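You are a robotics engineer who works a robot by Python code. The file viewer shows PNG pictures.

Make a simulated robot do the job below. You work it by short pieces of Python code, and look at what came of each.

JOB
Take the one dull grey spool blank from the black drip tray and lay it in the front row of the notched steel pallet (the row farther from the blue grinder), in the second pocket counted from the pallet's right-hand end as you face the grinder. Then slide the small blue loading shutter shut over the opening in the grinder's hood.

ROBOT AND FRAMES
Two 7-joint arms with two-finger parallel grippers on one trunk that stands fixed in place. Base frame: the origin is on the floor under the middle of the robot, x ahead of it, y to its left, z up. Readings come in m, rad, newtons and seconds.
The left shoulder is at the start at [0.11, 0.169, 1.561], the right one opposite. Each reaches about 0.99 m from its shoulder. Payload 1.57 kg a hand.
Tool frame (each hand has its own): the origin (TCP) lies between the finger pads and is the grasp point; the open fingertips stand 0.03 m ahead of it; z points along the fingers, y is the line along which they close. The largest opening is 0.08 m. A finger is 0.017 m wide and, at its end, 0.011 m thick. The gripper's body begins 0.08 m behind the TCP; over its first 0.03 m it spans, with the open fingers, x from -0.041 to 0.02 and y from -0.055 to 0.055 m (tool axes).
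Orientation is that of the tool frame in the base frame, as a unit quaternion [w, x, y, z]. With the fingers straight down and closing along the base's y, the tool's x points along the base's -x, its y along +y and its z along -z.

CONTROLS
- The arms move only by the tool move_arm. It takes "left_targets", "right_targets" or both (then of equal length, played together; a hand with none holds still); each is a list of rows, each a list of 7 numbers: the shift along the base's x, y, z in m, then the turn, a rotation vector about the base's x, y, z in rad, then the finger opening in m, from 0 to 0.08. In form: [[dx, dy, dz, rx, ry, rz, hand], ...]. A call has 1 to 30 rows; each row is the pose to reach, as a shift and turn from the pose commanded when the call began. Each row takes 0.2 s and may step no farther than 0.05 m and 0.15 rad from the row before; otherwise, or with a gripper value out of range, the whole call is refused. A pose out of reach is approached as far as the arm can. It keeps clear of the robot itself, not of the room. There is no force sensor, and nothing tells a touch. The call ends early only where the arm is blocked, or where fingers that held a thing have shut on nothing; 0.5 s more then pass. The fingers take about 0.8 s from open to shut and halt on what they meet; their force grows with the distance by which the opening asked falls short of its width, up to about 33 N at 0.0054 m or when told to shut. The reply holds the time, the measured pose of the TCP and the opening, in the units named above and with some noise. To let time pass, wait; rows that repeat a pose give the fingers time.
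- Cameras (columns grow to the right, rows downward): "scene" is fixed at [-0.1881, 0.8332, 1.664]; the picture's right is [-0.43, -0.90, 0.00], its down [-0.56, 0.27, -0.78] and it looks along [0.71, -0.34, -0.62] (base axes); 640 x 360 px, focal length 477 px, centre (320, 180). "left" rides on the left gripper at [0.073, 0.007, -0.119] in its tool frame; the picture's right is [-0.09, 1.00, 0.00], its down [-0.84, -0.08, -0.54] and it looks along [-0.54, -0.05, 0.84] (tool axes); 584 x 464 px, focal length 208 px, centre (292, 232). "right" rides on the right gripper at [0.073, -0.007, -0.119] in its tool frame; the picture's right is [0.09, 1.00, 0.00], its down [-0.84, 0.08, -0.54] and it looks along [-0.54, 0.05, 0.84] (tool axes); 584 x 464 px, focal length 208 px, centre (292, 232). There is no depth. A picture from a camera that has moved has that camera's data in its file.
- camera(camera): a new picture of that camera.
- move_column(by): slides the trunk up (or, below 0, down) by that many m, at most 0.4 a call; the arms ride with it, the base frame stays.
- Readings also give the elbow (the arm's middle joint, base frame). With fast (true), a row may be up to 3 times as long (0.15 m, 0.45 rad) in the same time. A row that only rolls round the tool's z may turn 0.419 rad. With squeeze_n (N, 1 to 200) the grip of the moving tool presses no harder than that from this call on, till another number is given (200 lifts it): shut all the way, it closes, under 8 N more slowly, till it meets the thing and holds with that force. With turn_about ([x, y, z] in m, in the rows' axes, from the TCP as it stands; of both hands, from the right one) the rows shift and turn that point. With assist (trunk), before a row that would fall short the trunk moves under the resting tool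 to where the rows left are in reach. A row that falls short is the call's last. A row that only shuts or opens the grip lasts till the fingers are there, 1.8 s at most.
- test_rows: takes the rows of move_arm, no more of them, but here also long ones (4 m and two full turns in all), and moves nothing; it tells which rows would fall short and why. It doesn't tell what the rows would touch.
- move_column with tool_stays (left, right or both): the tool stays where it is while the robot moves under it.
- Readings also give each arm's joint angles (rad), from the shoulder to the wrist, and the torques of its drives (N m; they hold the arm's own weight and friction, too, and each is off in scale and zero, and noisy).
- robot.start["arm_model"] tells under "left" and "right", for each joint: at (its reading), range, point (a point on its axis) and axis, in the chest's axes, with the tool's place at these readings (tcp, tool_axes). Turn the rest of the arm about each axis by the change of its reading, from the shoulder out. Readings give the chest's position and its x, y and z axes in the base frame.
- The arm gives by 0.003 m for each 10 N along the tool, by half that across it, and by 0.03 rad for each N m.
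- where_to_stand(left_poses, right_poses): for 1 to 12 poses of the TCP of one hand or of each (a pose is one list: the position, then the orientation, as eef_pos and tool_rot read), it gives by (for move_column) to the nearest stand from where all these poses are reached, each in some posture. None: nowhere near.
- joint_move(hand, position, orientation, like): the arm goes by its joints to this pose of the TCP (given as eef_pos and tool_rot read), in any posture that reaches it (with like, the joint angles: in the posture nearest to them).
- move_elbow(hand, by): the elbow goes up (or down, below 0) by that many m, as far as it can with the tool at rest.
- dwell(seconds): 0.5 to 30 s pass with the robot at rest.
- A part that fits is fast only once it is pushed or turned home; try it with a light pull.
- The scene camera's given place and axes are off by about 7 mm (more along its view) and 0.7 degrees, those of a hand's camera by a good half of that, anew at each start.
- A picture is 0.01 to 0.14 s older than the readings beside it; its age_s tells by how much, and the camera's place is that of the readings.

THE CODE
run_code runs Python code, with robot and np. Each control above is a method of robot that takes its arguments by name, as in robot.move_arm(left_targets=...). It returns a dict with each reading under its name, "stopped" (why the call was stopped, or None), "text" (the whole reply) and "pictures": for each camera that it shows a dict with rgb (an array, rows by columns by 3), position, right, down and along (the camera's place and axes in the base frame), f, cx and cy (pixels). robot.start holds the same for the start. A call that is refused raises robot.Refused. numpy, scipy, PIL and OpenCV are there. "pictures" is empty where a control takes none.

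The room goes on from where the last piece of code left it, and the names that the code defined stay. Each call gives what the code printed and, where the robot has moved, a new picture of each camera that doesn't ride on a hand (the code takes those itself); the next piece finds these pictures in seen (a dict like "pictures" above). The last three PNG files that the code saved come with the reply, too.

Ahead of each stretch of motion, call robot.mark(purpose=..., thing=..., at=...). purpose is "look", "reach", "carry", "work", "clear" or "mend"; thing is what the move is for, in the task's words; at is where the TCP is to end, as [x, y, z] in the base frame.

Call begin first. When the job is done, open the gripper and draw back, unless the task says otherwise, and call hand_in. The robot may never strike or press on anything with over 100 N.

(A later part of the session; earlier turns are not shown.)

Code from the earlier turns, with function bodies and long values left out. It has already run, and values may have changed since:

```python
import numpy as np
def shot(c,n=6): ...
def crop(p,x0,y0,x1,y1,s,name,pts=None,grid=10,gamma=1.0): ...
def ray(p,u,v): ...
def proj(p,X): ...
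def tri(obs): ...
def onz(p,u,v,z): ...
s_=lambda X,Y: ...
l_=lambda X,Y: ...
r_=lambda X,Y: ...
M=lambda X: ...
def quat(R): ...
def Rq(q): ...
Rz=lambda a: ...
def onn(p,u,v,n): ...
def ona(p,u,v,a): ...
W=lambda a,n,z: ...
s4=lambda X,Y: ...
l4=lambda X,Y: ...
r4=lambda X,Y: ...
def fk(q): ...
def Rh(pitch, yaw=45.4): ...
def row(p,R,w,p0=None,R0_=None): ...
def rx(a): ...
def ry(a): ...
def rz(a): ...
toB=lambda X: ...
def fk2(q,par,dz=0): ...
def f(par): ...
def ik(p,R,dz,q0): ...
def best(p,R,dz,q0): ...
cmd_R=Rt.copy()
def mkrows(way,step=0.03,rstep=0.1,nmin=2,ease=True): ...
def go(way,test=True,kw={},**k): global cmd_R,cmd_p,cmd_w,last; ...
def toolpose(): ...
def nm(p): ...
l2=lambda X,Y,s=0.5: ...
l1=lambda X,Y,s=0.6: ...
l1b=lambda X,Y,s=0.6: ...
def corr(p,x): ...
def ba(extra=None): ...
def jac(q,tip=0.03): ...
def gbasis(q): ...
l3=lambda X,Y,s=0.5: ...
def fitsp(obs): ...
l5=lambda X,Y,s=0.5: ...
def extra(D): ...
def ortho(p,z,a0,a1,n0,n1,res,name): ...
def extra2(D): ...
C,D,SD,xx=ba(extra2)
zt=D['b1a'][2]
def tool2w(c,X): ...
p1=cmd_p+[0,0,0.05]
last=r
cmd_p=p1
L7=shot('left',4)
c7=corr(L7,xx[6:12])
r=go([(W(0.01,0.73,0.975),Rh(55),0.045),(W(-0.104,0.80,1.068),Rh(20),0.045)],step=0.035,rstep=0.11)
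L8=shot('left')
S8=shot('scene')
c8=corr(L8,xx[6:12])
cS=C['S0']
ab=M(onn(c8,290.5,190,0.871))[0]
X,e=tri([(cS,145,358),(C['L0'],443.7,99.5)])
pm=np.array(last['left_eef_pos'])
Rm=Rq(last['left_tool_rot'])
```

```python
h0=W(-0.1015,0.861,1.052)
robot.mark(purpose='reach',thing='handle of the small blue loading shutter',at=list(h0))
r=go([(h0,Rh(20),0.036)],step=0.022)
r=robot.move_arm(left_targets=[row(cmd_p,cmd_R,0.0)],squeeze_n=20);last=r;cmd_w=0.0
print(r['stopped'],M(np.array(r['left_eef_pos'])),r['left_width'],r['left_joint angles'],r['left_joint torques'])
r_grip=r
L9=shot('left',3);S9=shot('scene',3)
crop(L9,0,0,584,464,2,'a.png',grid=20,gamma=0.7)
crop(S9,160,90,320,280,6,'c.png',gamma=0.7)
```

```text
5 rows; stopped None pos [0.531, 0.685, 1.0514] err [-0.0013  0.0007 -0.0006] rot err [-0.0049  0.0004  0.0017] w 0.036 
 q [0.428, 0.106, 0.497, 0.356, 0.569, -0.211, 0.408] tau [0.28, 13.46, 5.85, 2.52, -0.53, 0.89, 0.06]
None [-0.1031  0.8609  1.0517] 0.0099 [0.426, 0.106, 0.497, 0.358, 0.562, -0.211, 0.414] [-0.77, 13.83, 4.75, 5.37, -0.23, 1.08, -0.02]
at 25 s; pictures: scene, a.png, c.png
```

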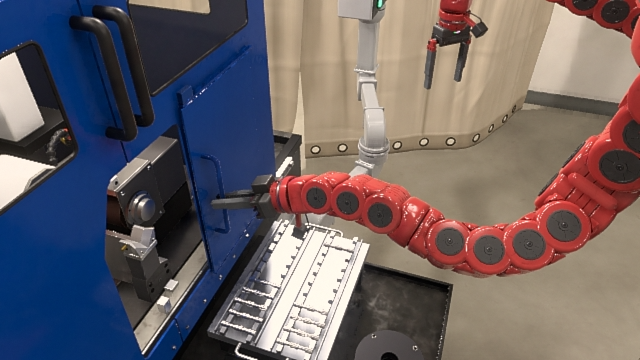

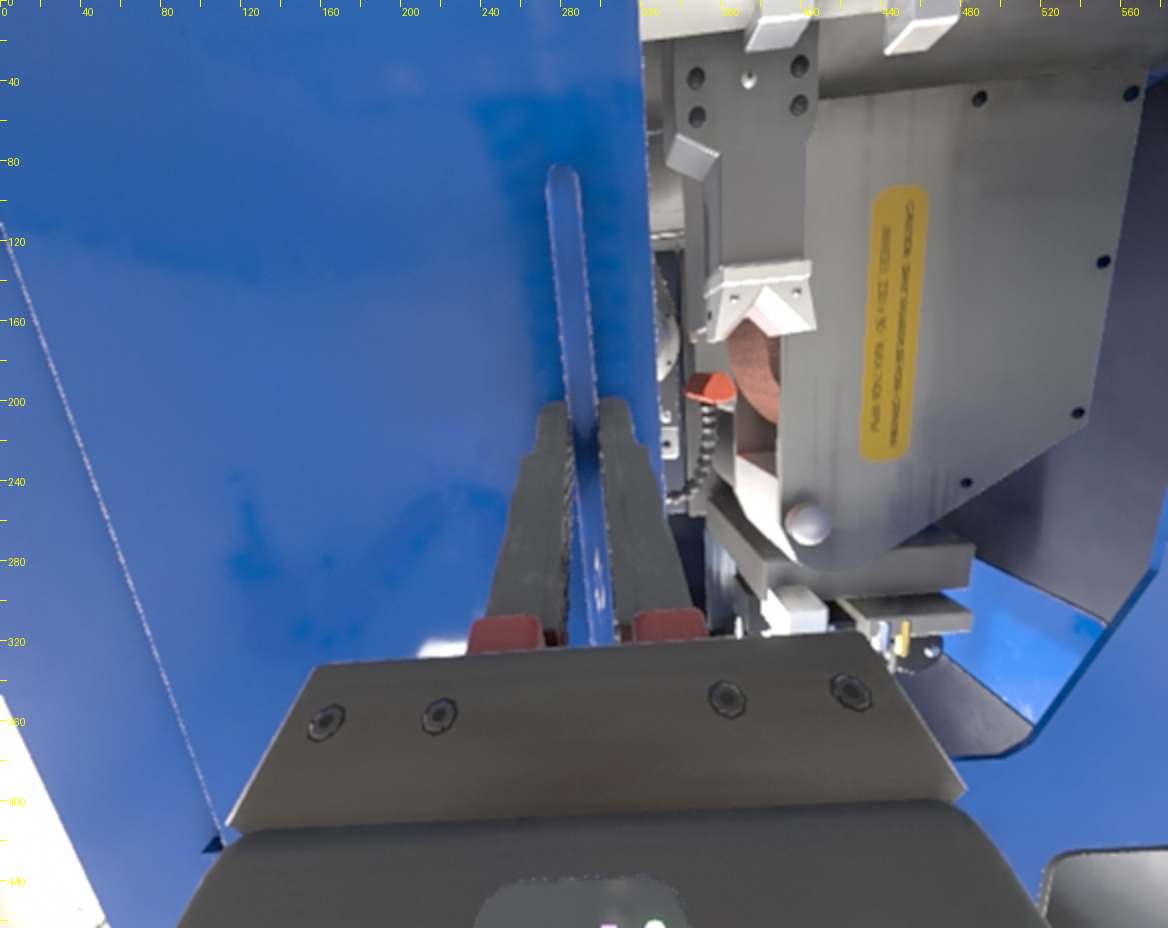

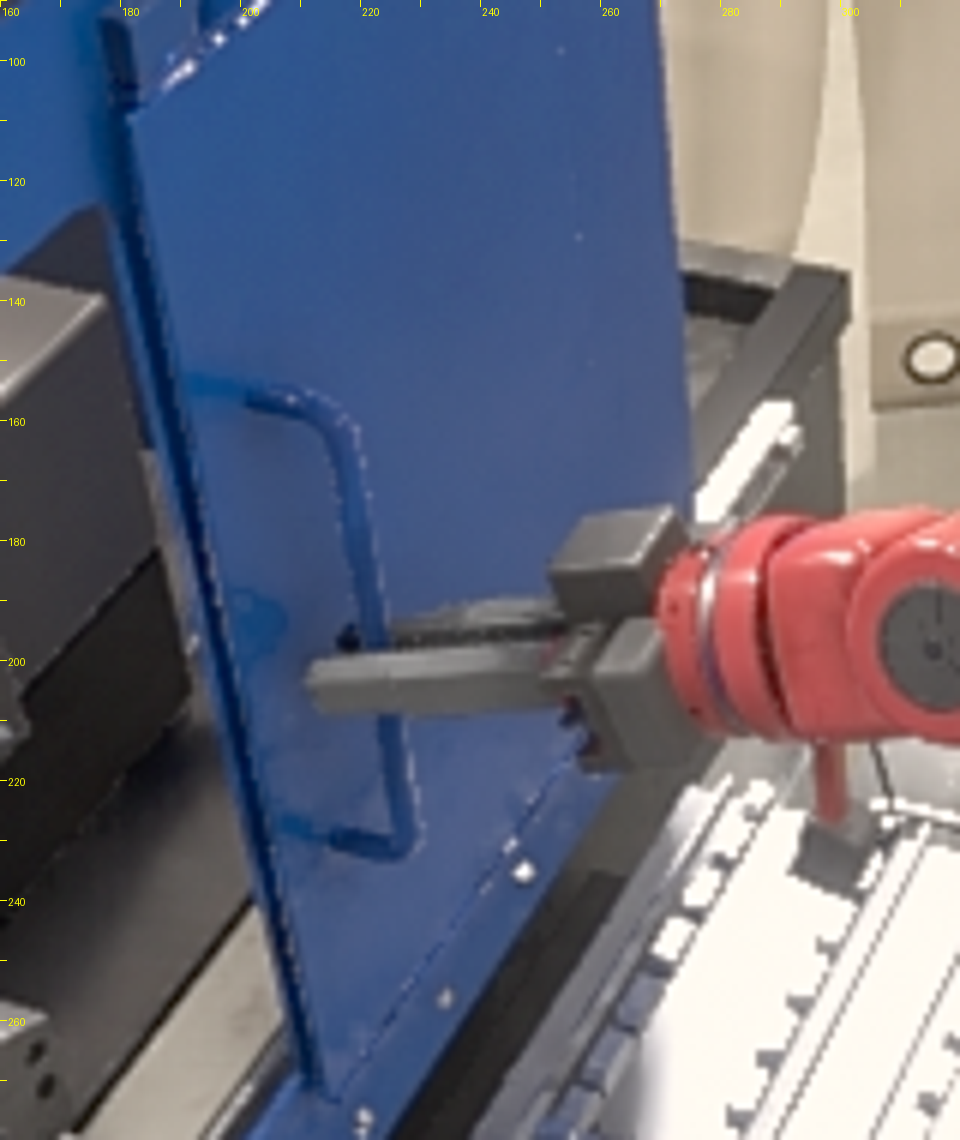

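```python
robot.mark(purpose='work',thing='small blue loading shutter, slide shut',at=list(h0+W(-0.24,0.001,0)))
r=go([(h0+W(-0.22,0.0008,0),Rh(20),0.0)],step=0.018)
print(M(np.array(r['left_eef_pos'])))
L10=shot('left',3);S10=shot('scene',3)
crop(L10,0,0,584,464,2,'a.png',grid=20,gamma=0.7)
crop(S10,30,40,290,360,4,'c.png',gamma=0.7)
```

```text
15 rows; stopped None pos [0.3769, 0.8392, 1.052] err [ 0.0007 -0.0002  0.    ] rot err [-0.0032  0.0023 -0.0019] w 0.0099 
 q [0.981, 0.246, 0.312, 0.229, 1.267, -0.253, -0.866] tau [1.92, 20.2, 7.08, 3.53, 0.49, 3.21, -0.05]
[-0.3209  0.8622  1.052 ]
at 29 s; pictures: scene, a.png, c.png
```

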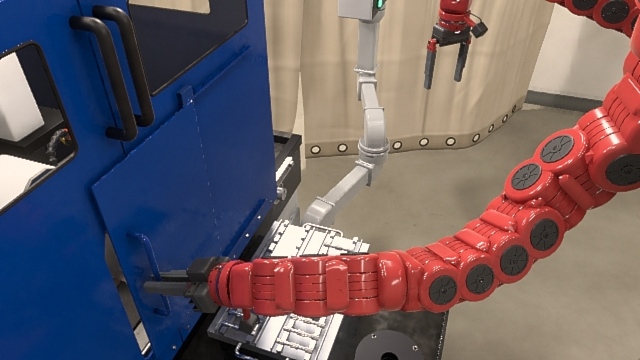

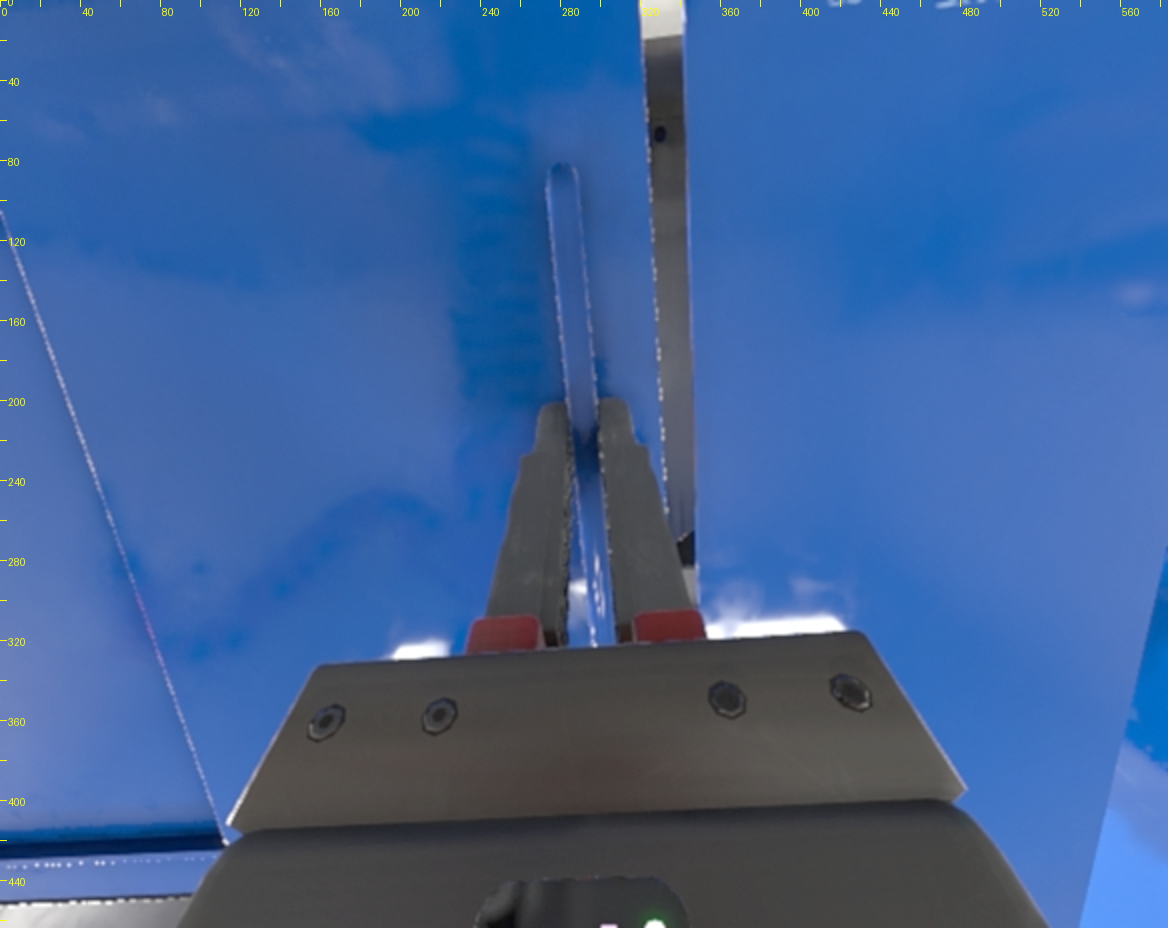

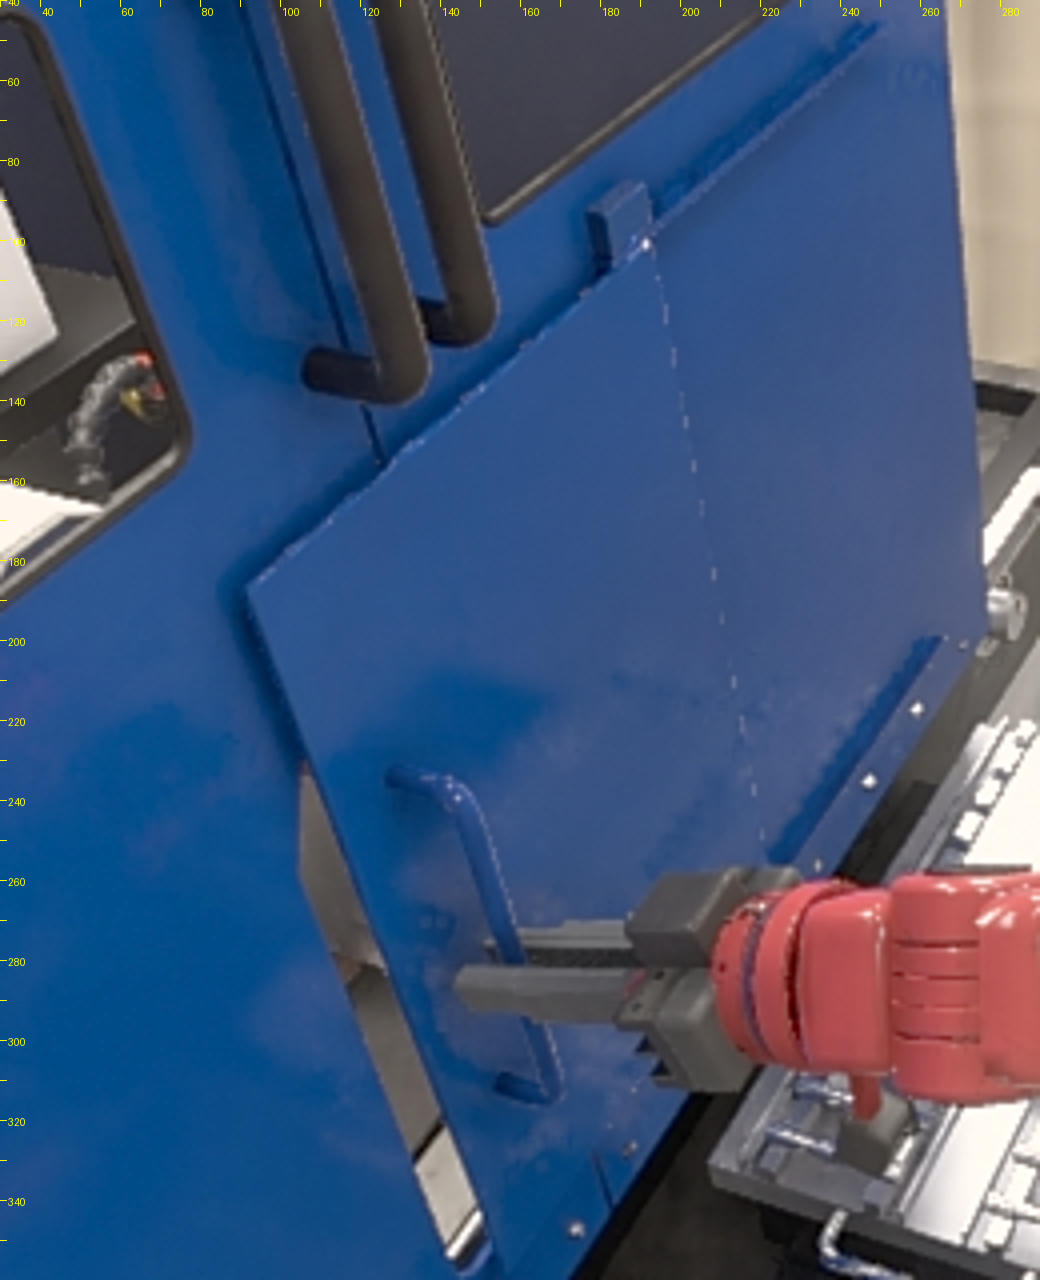

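```python
c10=corr(L10,xx[6:12])
print('edge',M(onn(c10,330,180,0.902)),'opening',M(onn(c10,346,180,0.912)),'right edge',M(onn(c10,50,248,0.902)))
for s in [0.242,0.247,0.252,0.257]:
    r=go([(h0+W(-s,0.001,0),Rh(20),0.0)],step=0.009,ease=(s==0.242),nmin=1)
    print(s,M(np.array(r['left_eef_pos'])))
    if r['stopped'] or r['left_joint torques'][0]>6: break
L11=shot('left',3);S11=shot('scene',3)
crop(L11,0,0,584,464,2,'a.png',grid=20,gamma=0.7)
crop(S11,30,40,290,360,4,'c.png',gamma=0.7)
```

```text
edge [-0.352   0.902   1.0219] opening [-0.367  0.912  1.023] right edge [-0.0964  0.902   1.0598]
5 rows; stopped None pos [0.3617, 0.8554, 1.0522] err [0.001  0.0004 0.0002] rot err [-0.0015  0.0012 -0.0039] w 0.0099 
 q [1.049, 0.271, 0.279, 0.204, 1.288, -0.262, -0.983] tau [2.04, 16.28, 7.28, 2.95, 0.45, 2.61, 0.09]
0.242 [-0.3431  0.863   1.0522]
1 rows; stopped None pos [0.3592, 0.8594, 1.0525] err [0.0021 0.0009 0.0005] rot err [-0.0011  0.0002 -0.0032] w 0.0099 
 q [1.061, 0.274, 0.272, 0.199, 1.292, -0.264, -1.007] tau [2.0, 10.92, 7.18, -0.8, 0.0, 1.6, 0.04]
0.247 [-0.3477  0.8641  1.0525]
1 rows; stopped None pos [0.3589, 0.8597, 1.0525] err [ 0.0053 -0.0023  0.0005] rot err [-0.0003 -0.     -0.0084] w 0.0099 
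 q [1.073, 0.279, 0.267, 0.194, 1.295, -0.265, -1.026] tau [5.32, 19.26, 13.27, -0.05, -0.2, 7.62, -0.04]
0.252 [-0.3481  0.8641  1.0525]
1 rows; stopped None pos [0.3588, 0.8598, 1.0525] err [ 0.0088 -0.0057  0.0005] rot err [-0.0008 -0.0026 -0.0176] w 0.0099 
 q [1.089, 0.283, 0.258, 0.188, 1.302, -0.269, -1.054] tau [8.53, 32.95, 21.98, 2.79, -0.56, 16.28, 0.18]
0.257 [-0.3482  0.8641  1.0525]
at 32 s; pictures: scene, a.png, c.png
```

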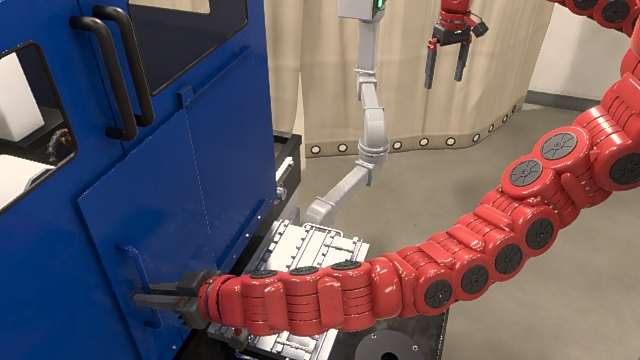

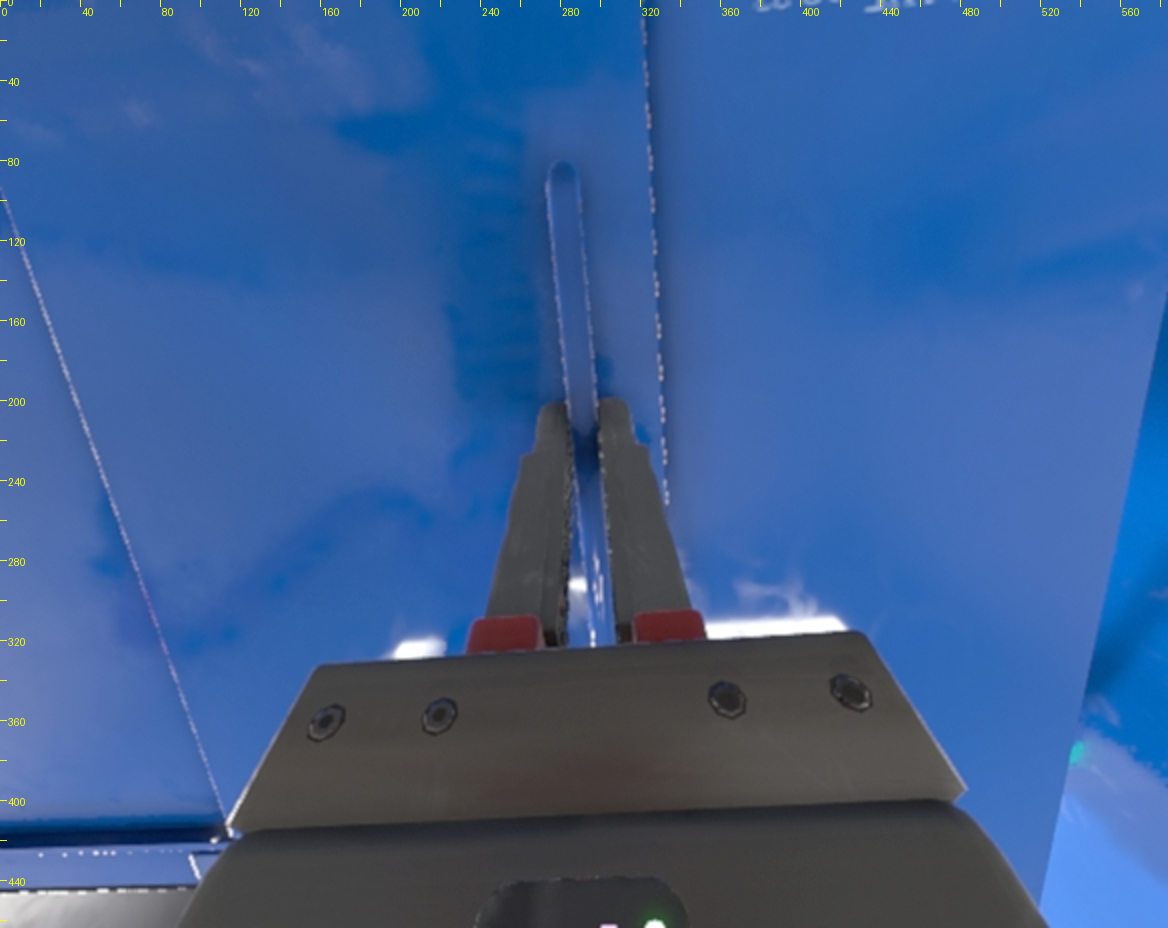

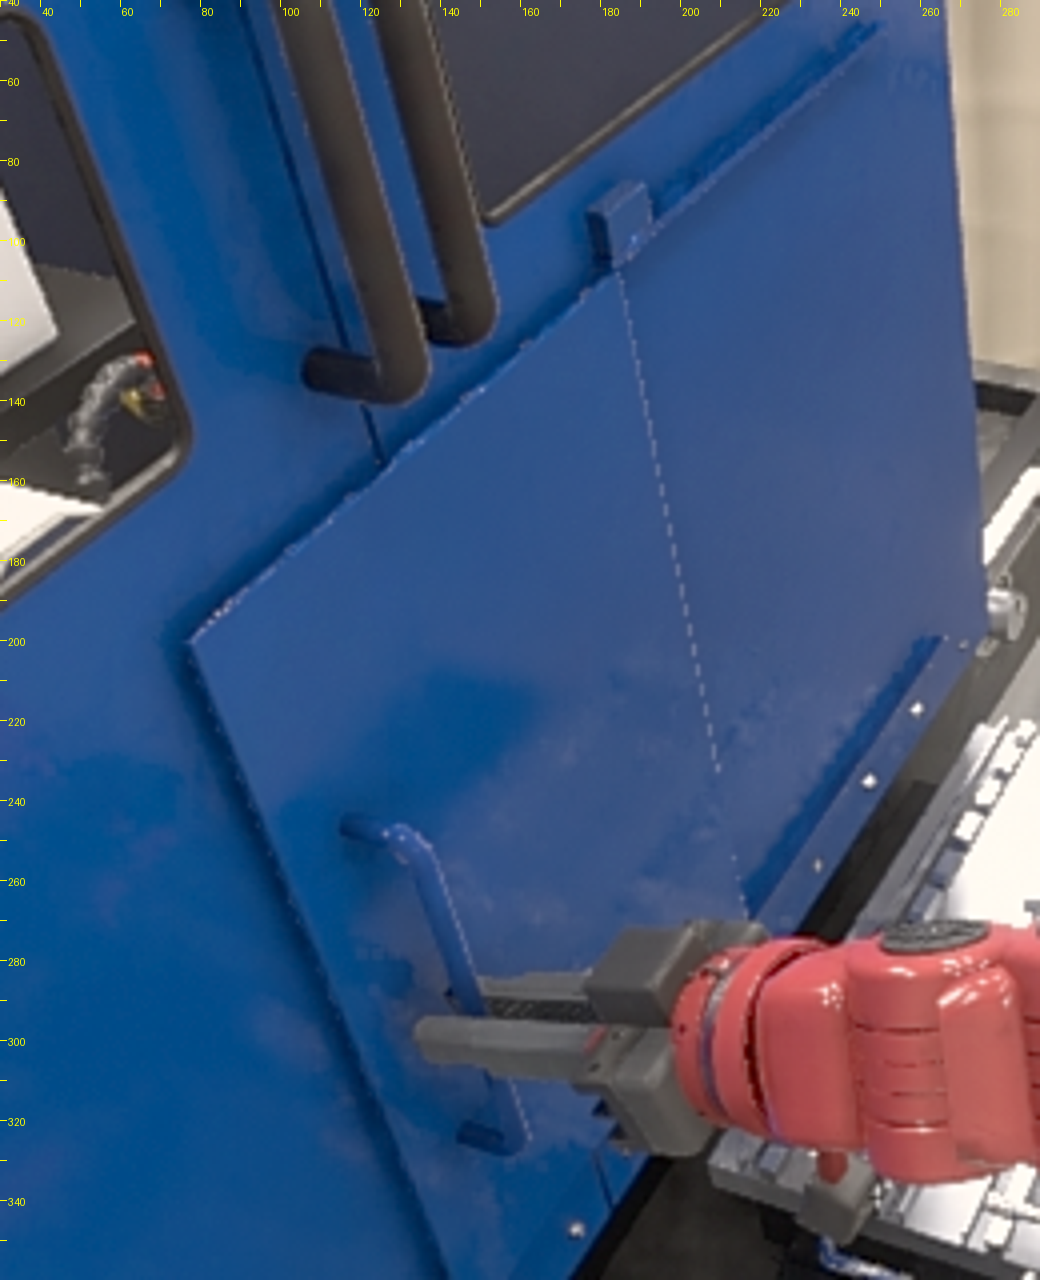

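```python
print('force est',np.linalg.lstsq(jac(last['left_joint angles'],0.01),np.array(last['left_joint torques'])-[0.2,14,5.5,2.5,0,0.9,0],rcond=None)[0])
p1=h0+W(-0.2478,0.001,0)
pe=p1+W(0.0,-0.12,0.03)
robot.mark(purpose='clear',thing='small blue loading shutter',at=list(pe))
rows=[row(p1,cmd_R,0.0),row(p1,cmd_R,0.045)]+[row(p1+(pe-p1)*t,cmd_R,0.045+0.035*t) for t in [0.08,0.26,0.5,0.74,0.92,1.0]]
t=robot.test_rows(left_targets=rows)['text'];print(t)
if 'every row' in t:
    r=robot.move_arm(left_targets=rows);last=r;cmd_p=pe;cmd_w=0.08
    print(r['stopped'],M(np.array(r['left_eef_pos'])),r['left_width'],r['left_joint torques'])
    L12=shot('left',4);S12=shot('scene',4)
    crop(L12,0,0,584,464,2,'a.png',grid=20,gamma=0.7)
    crop(S12,30,40,290,360,4,'c.png',gamma=0.7)
    R12=shot('right',4);crop(R12,334,0,584,200,5,'b.png')
```

```text
force est [-4.9395 23.7845  1.009 ]
every row is in reach
None [-0.3488  0.7412  1.0823] 0.0799 [0.5, 14.66, 4.3, 2.62, 0.66, 0.9, 0.07]
at 36 s; pictures: scene, a.png, c.png, b.png
```

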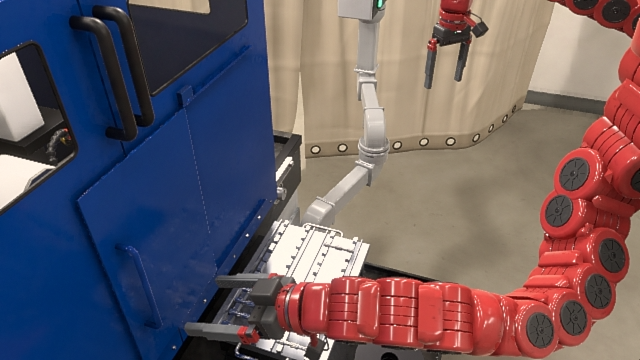

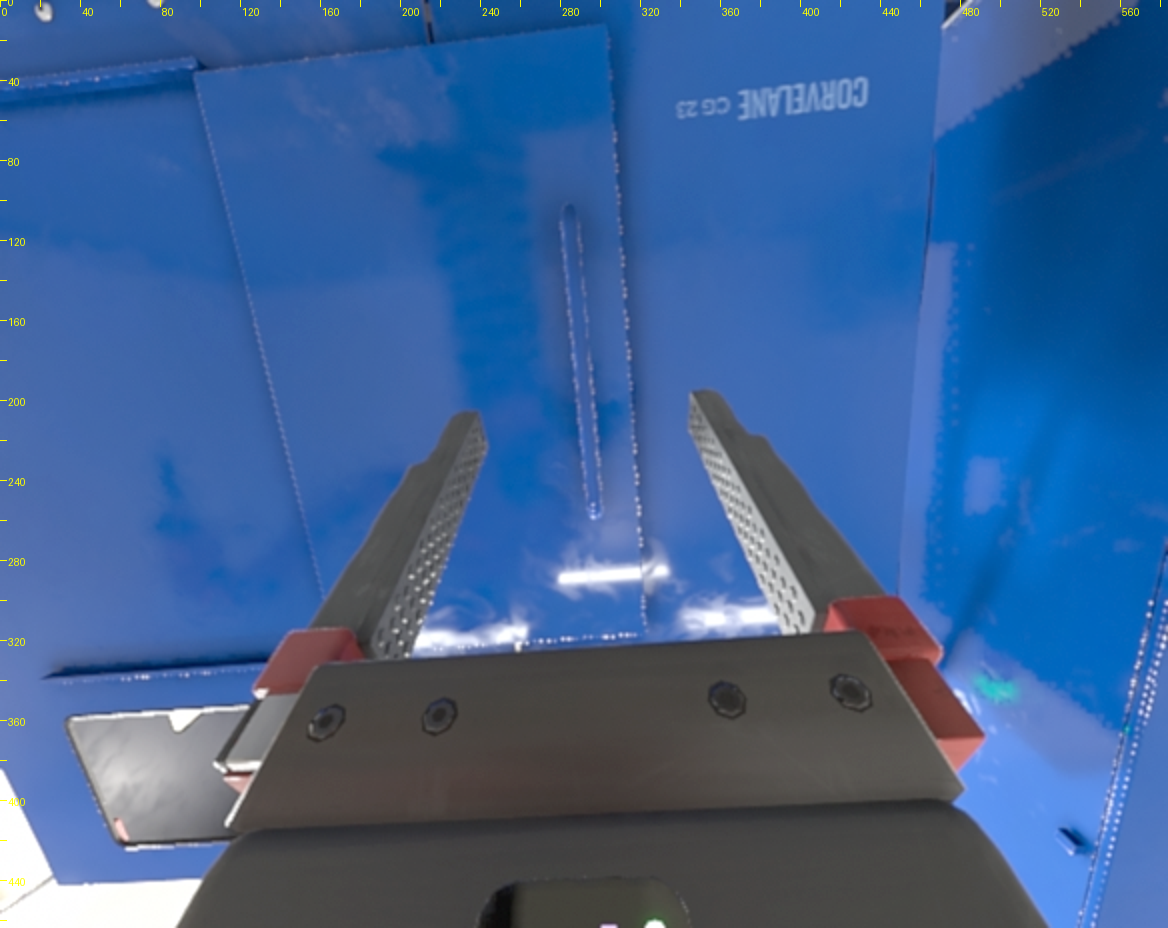

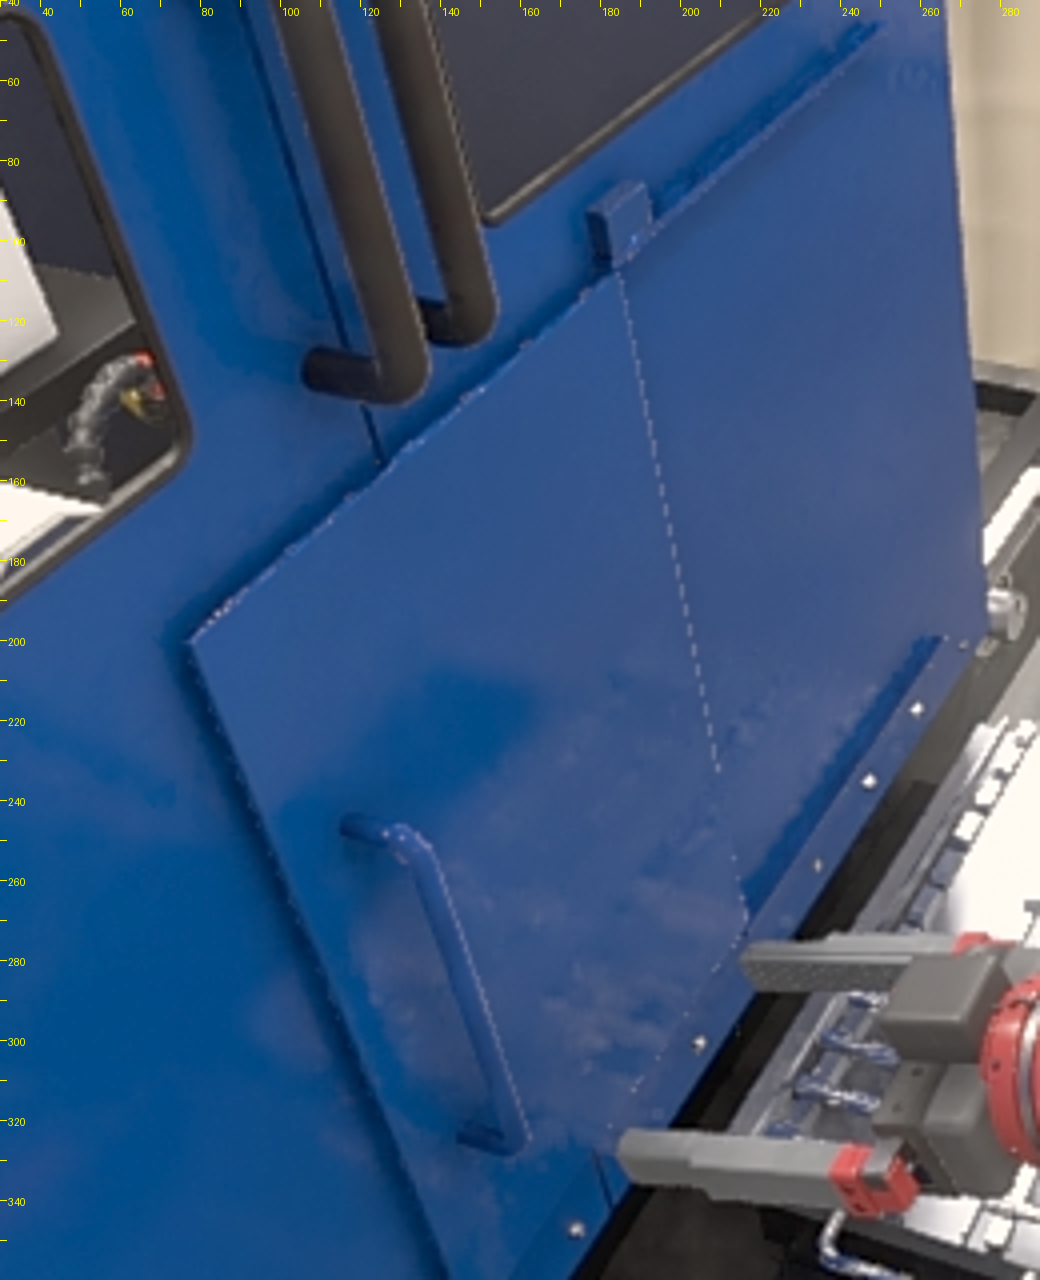

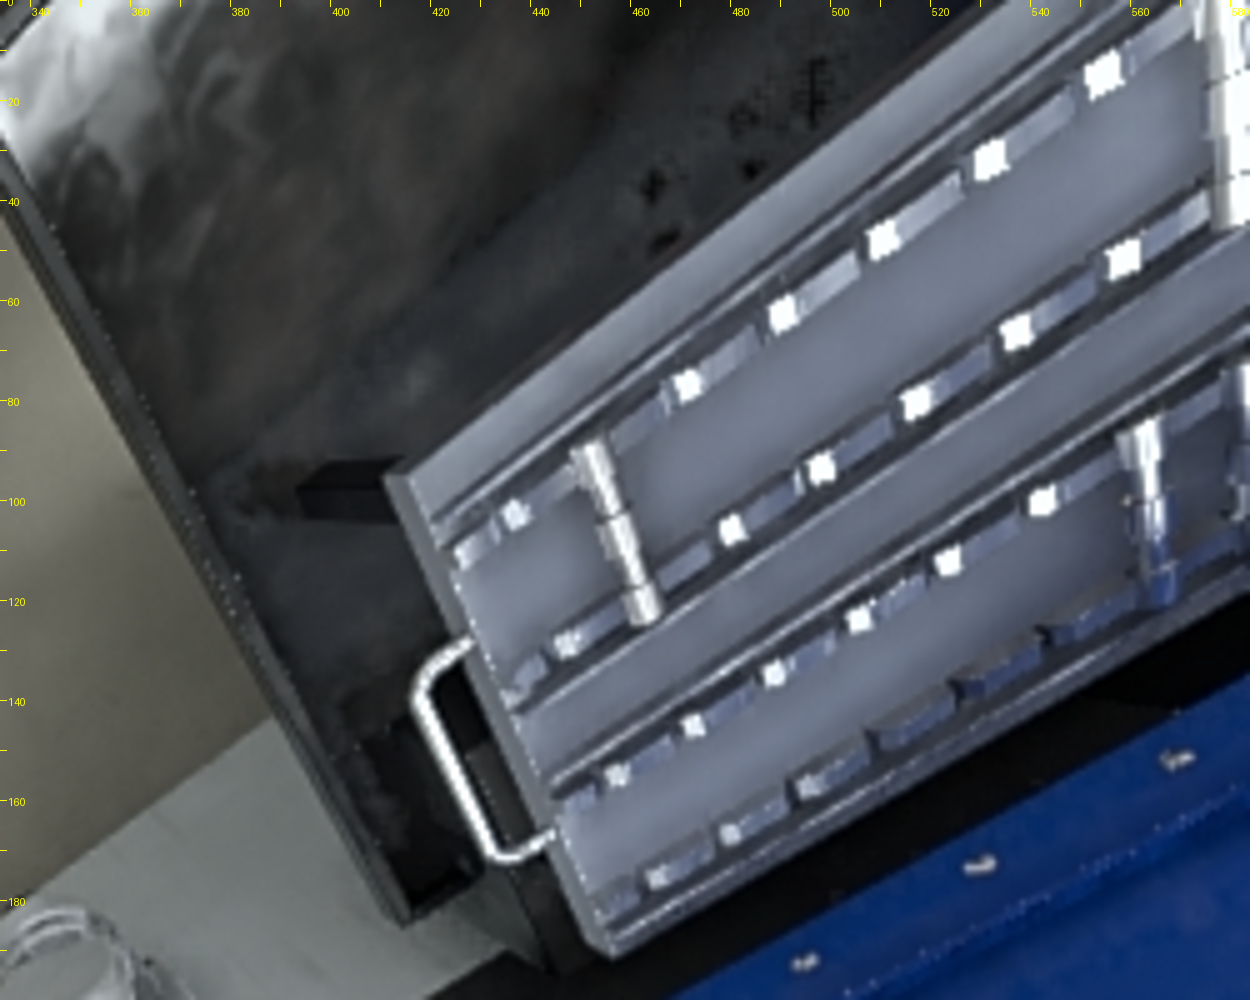

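Request:
hand_in()

```text
Handed in.
```

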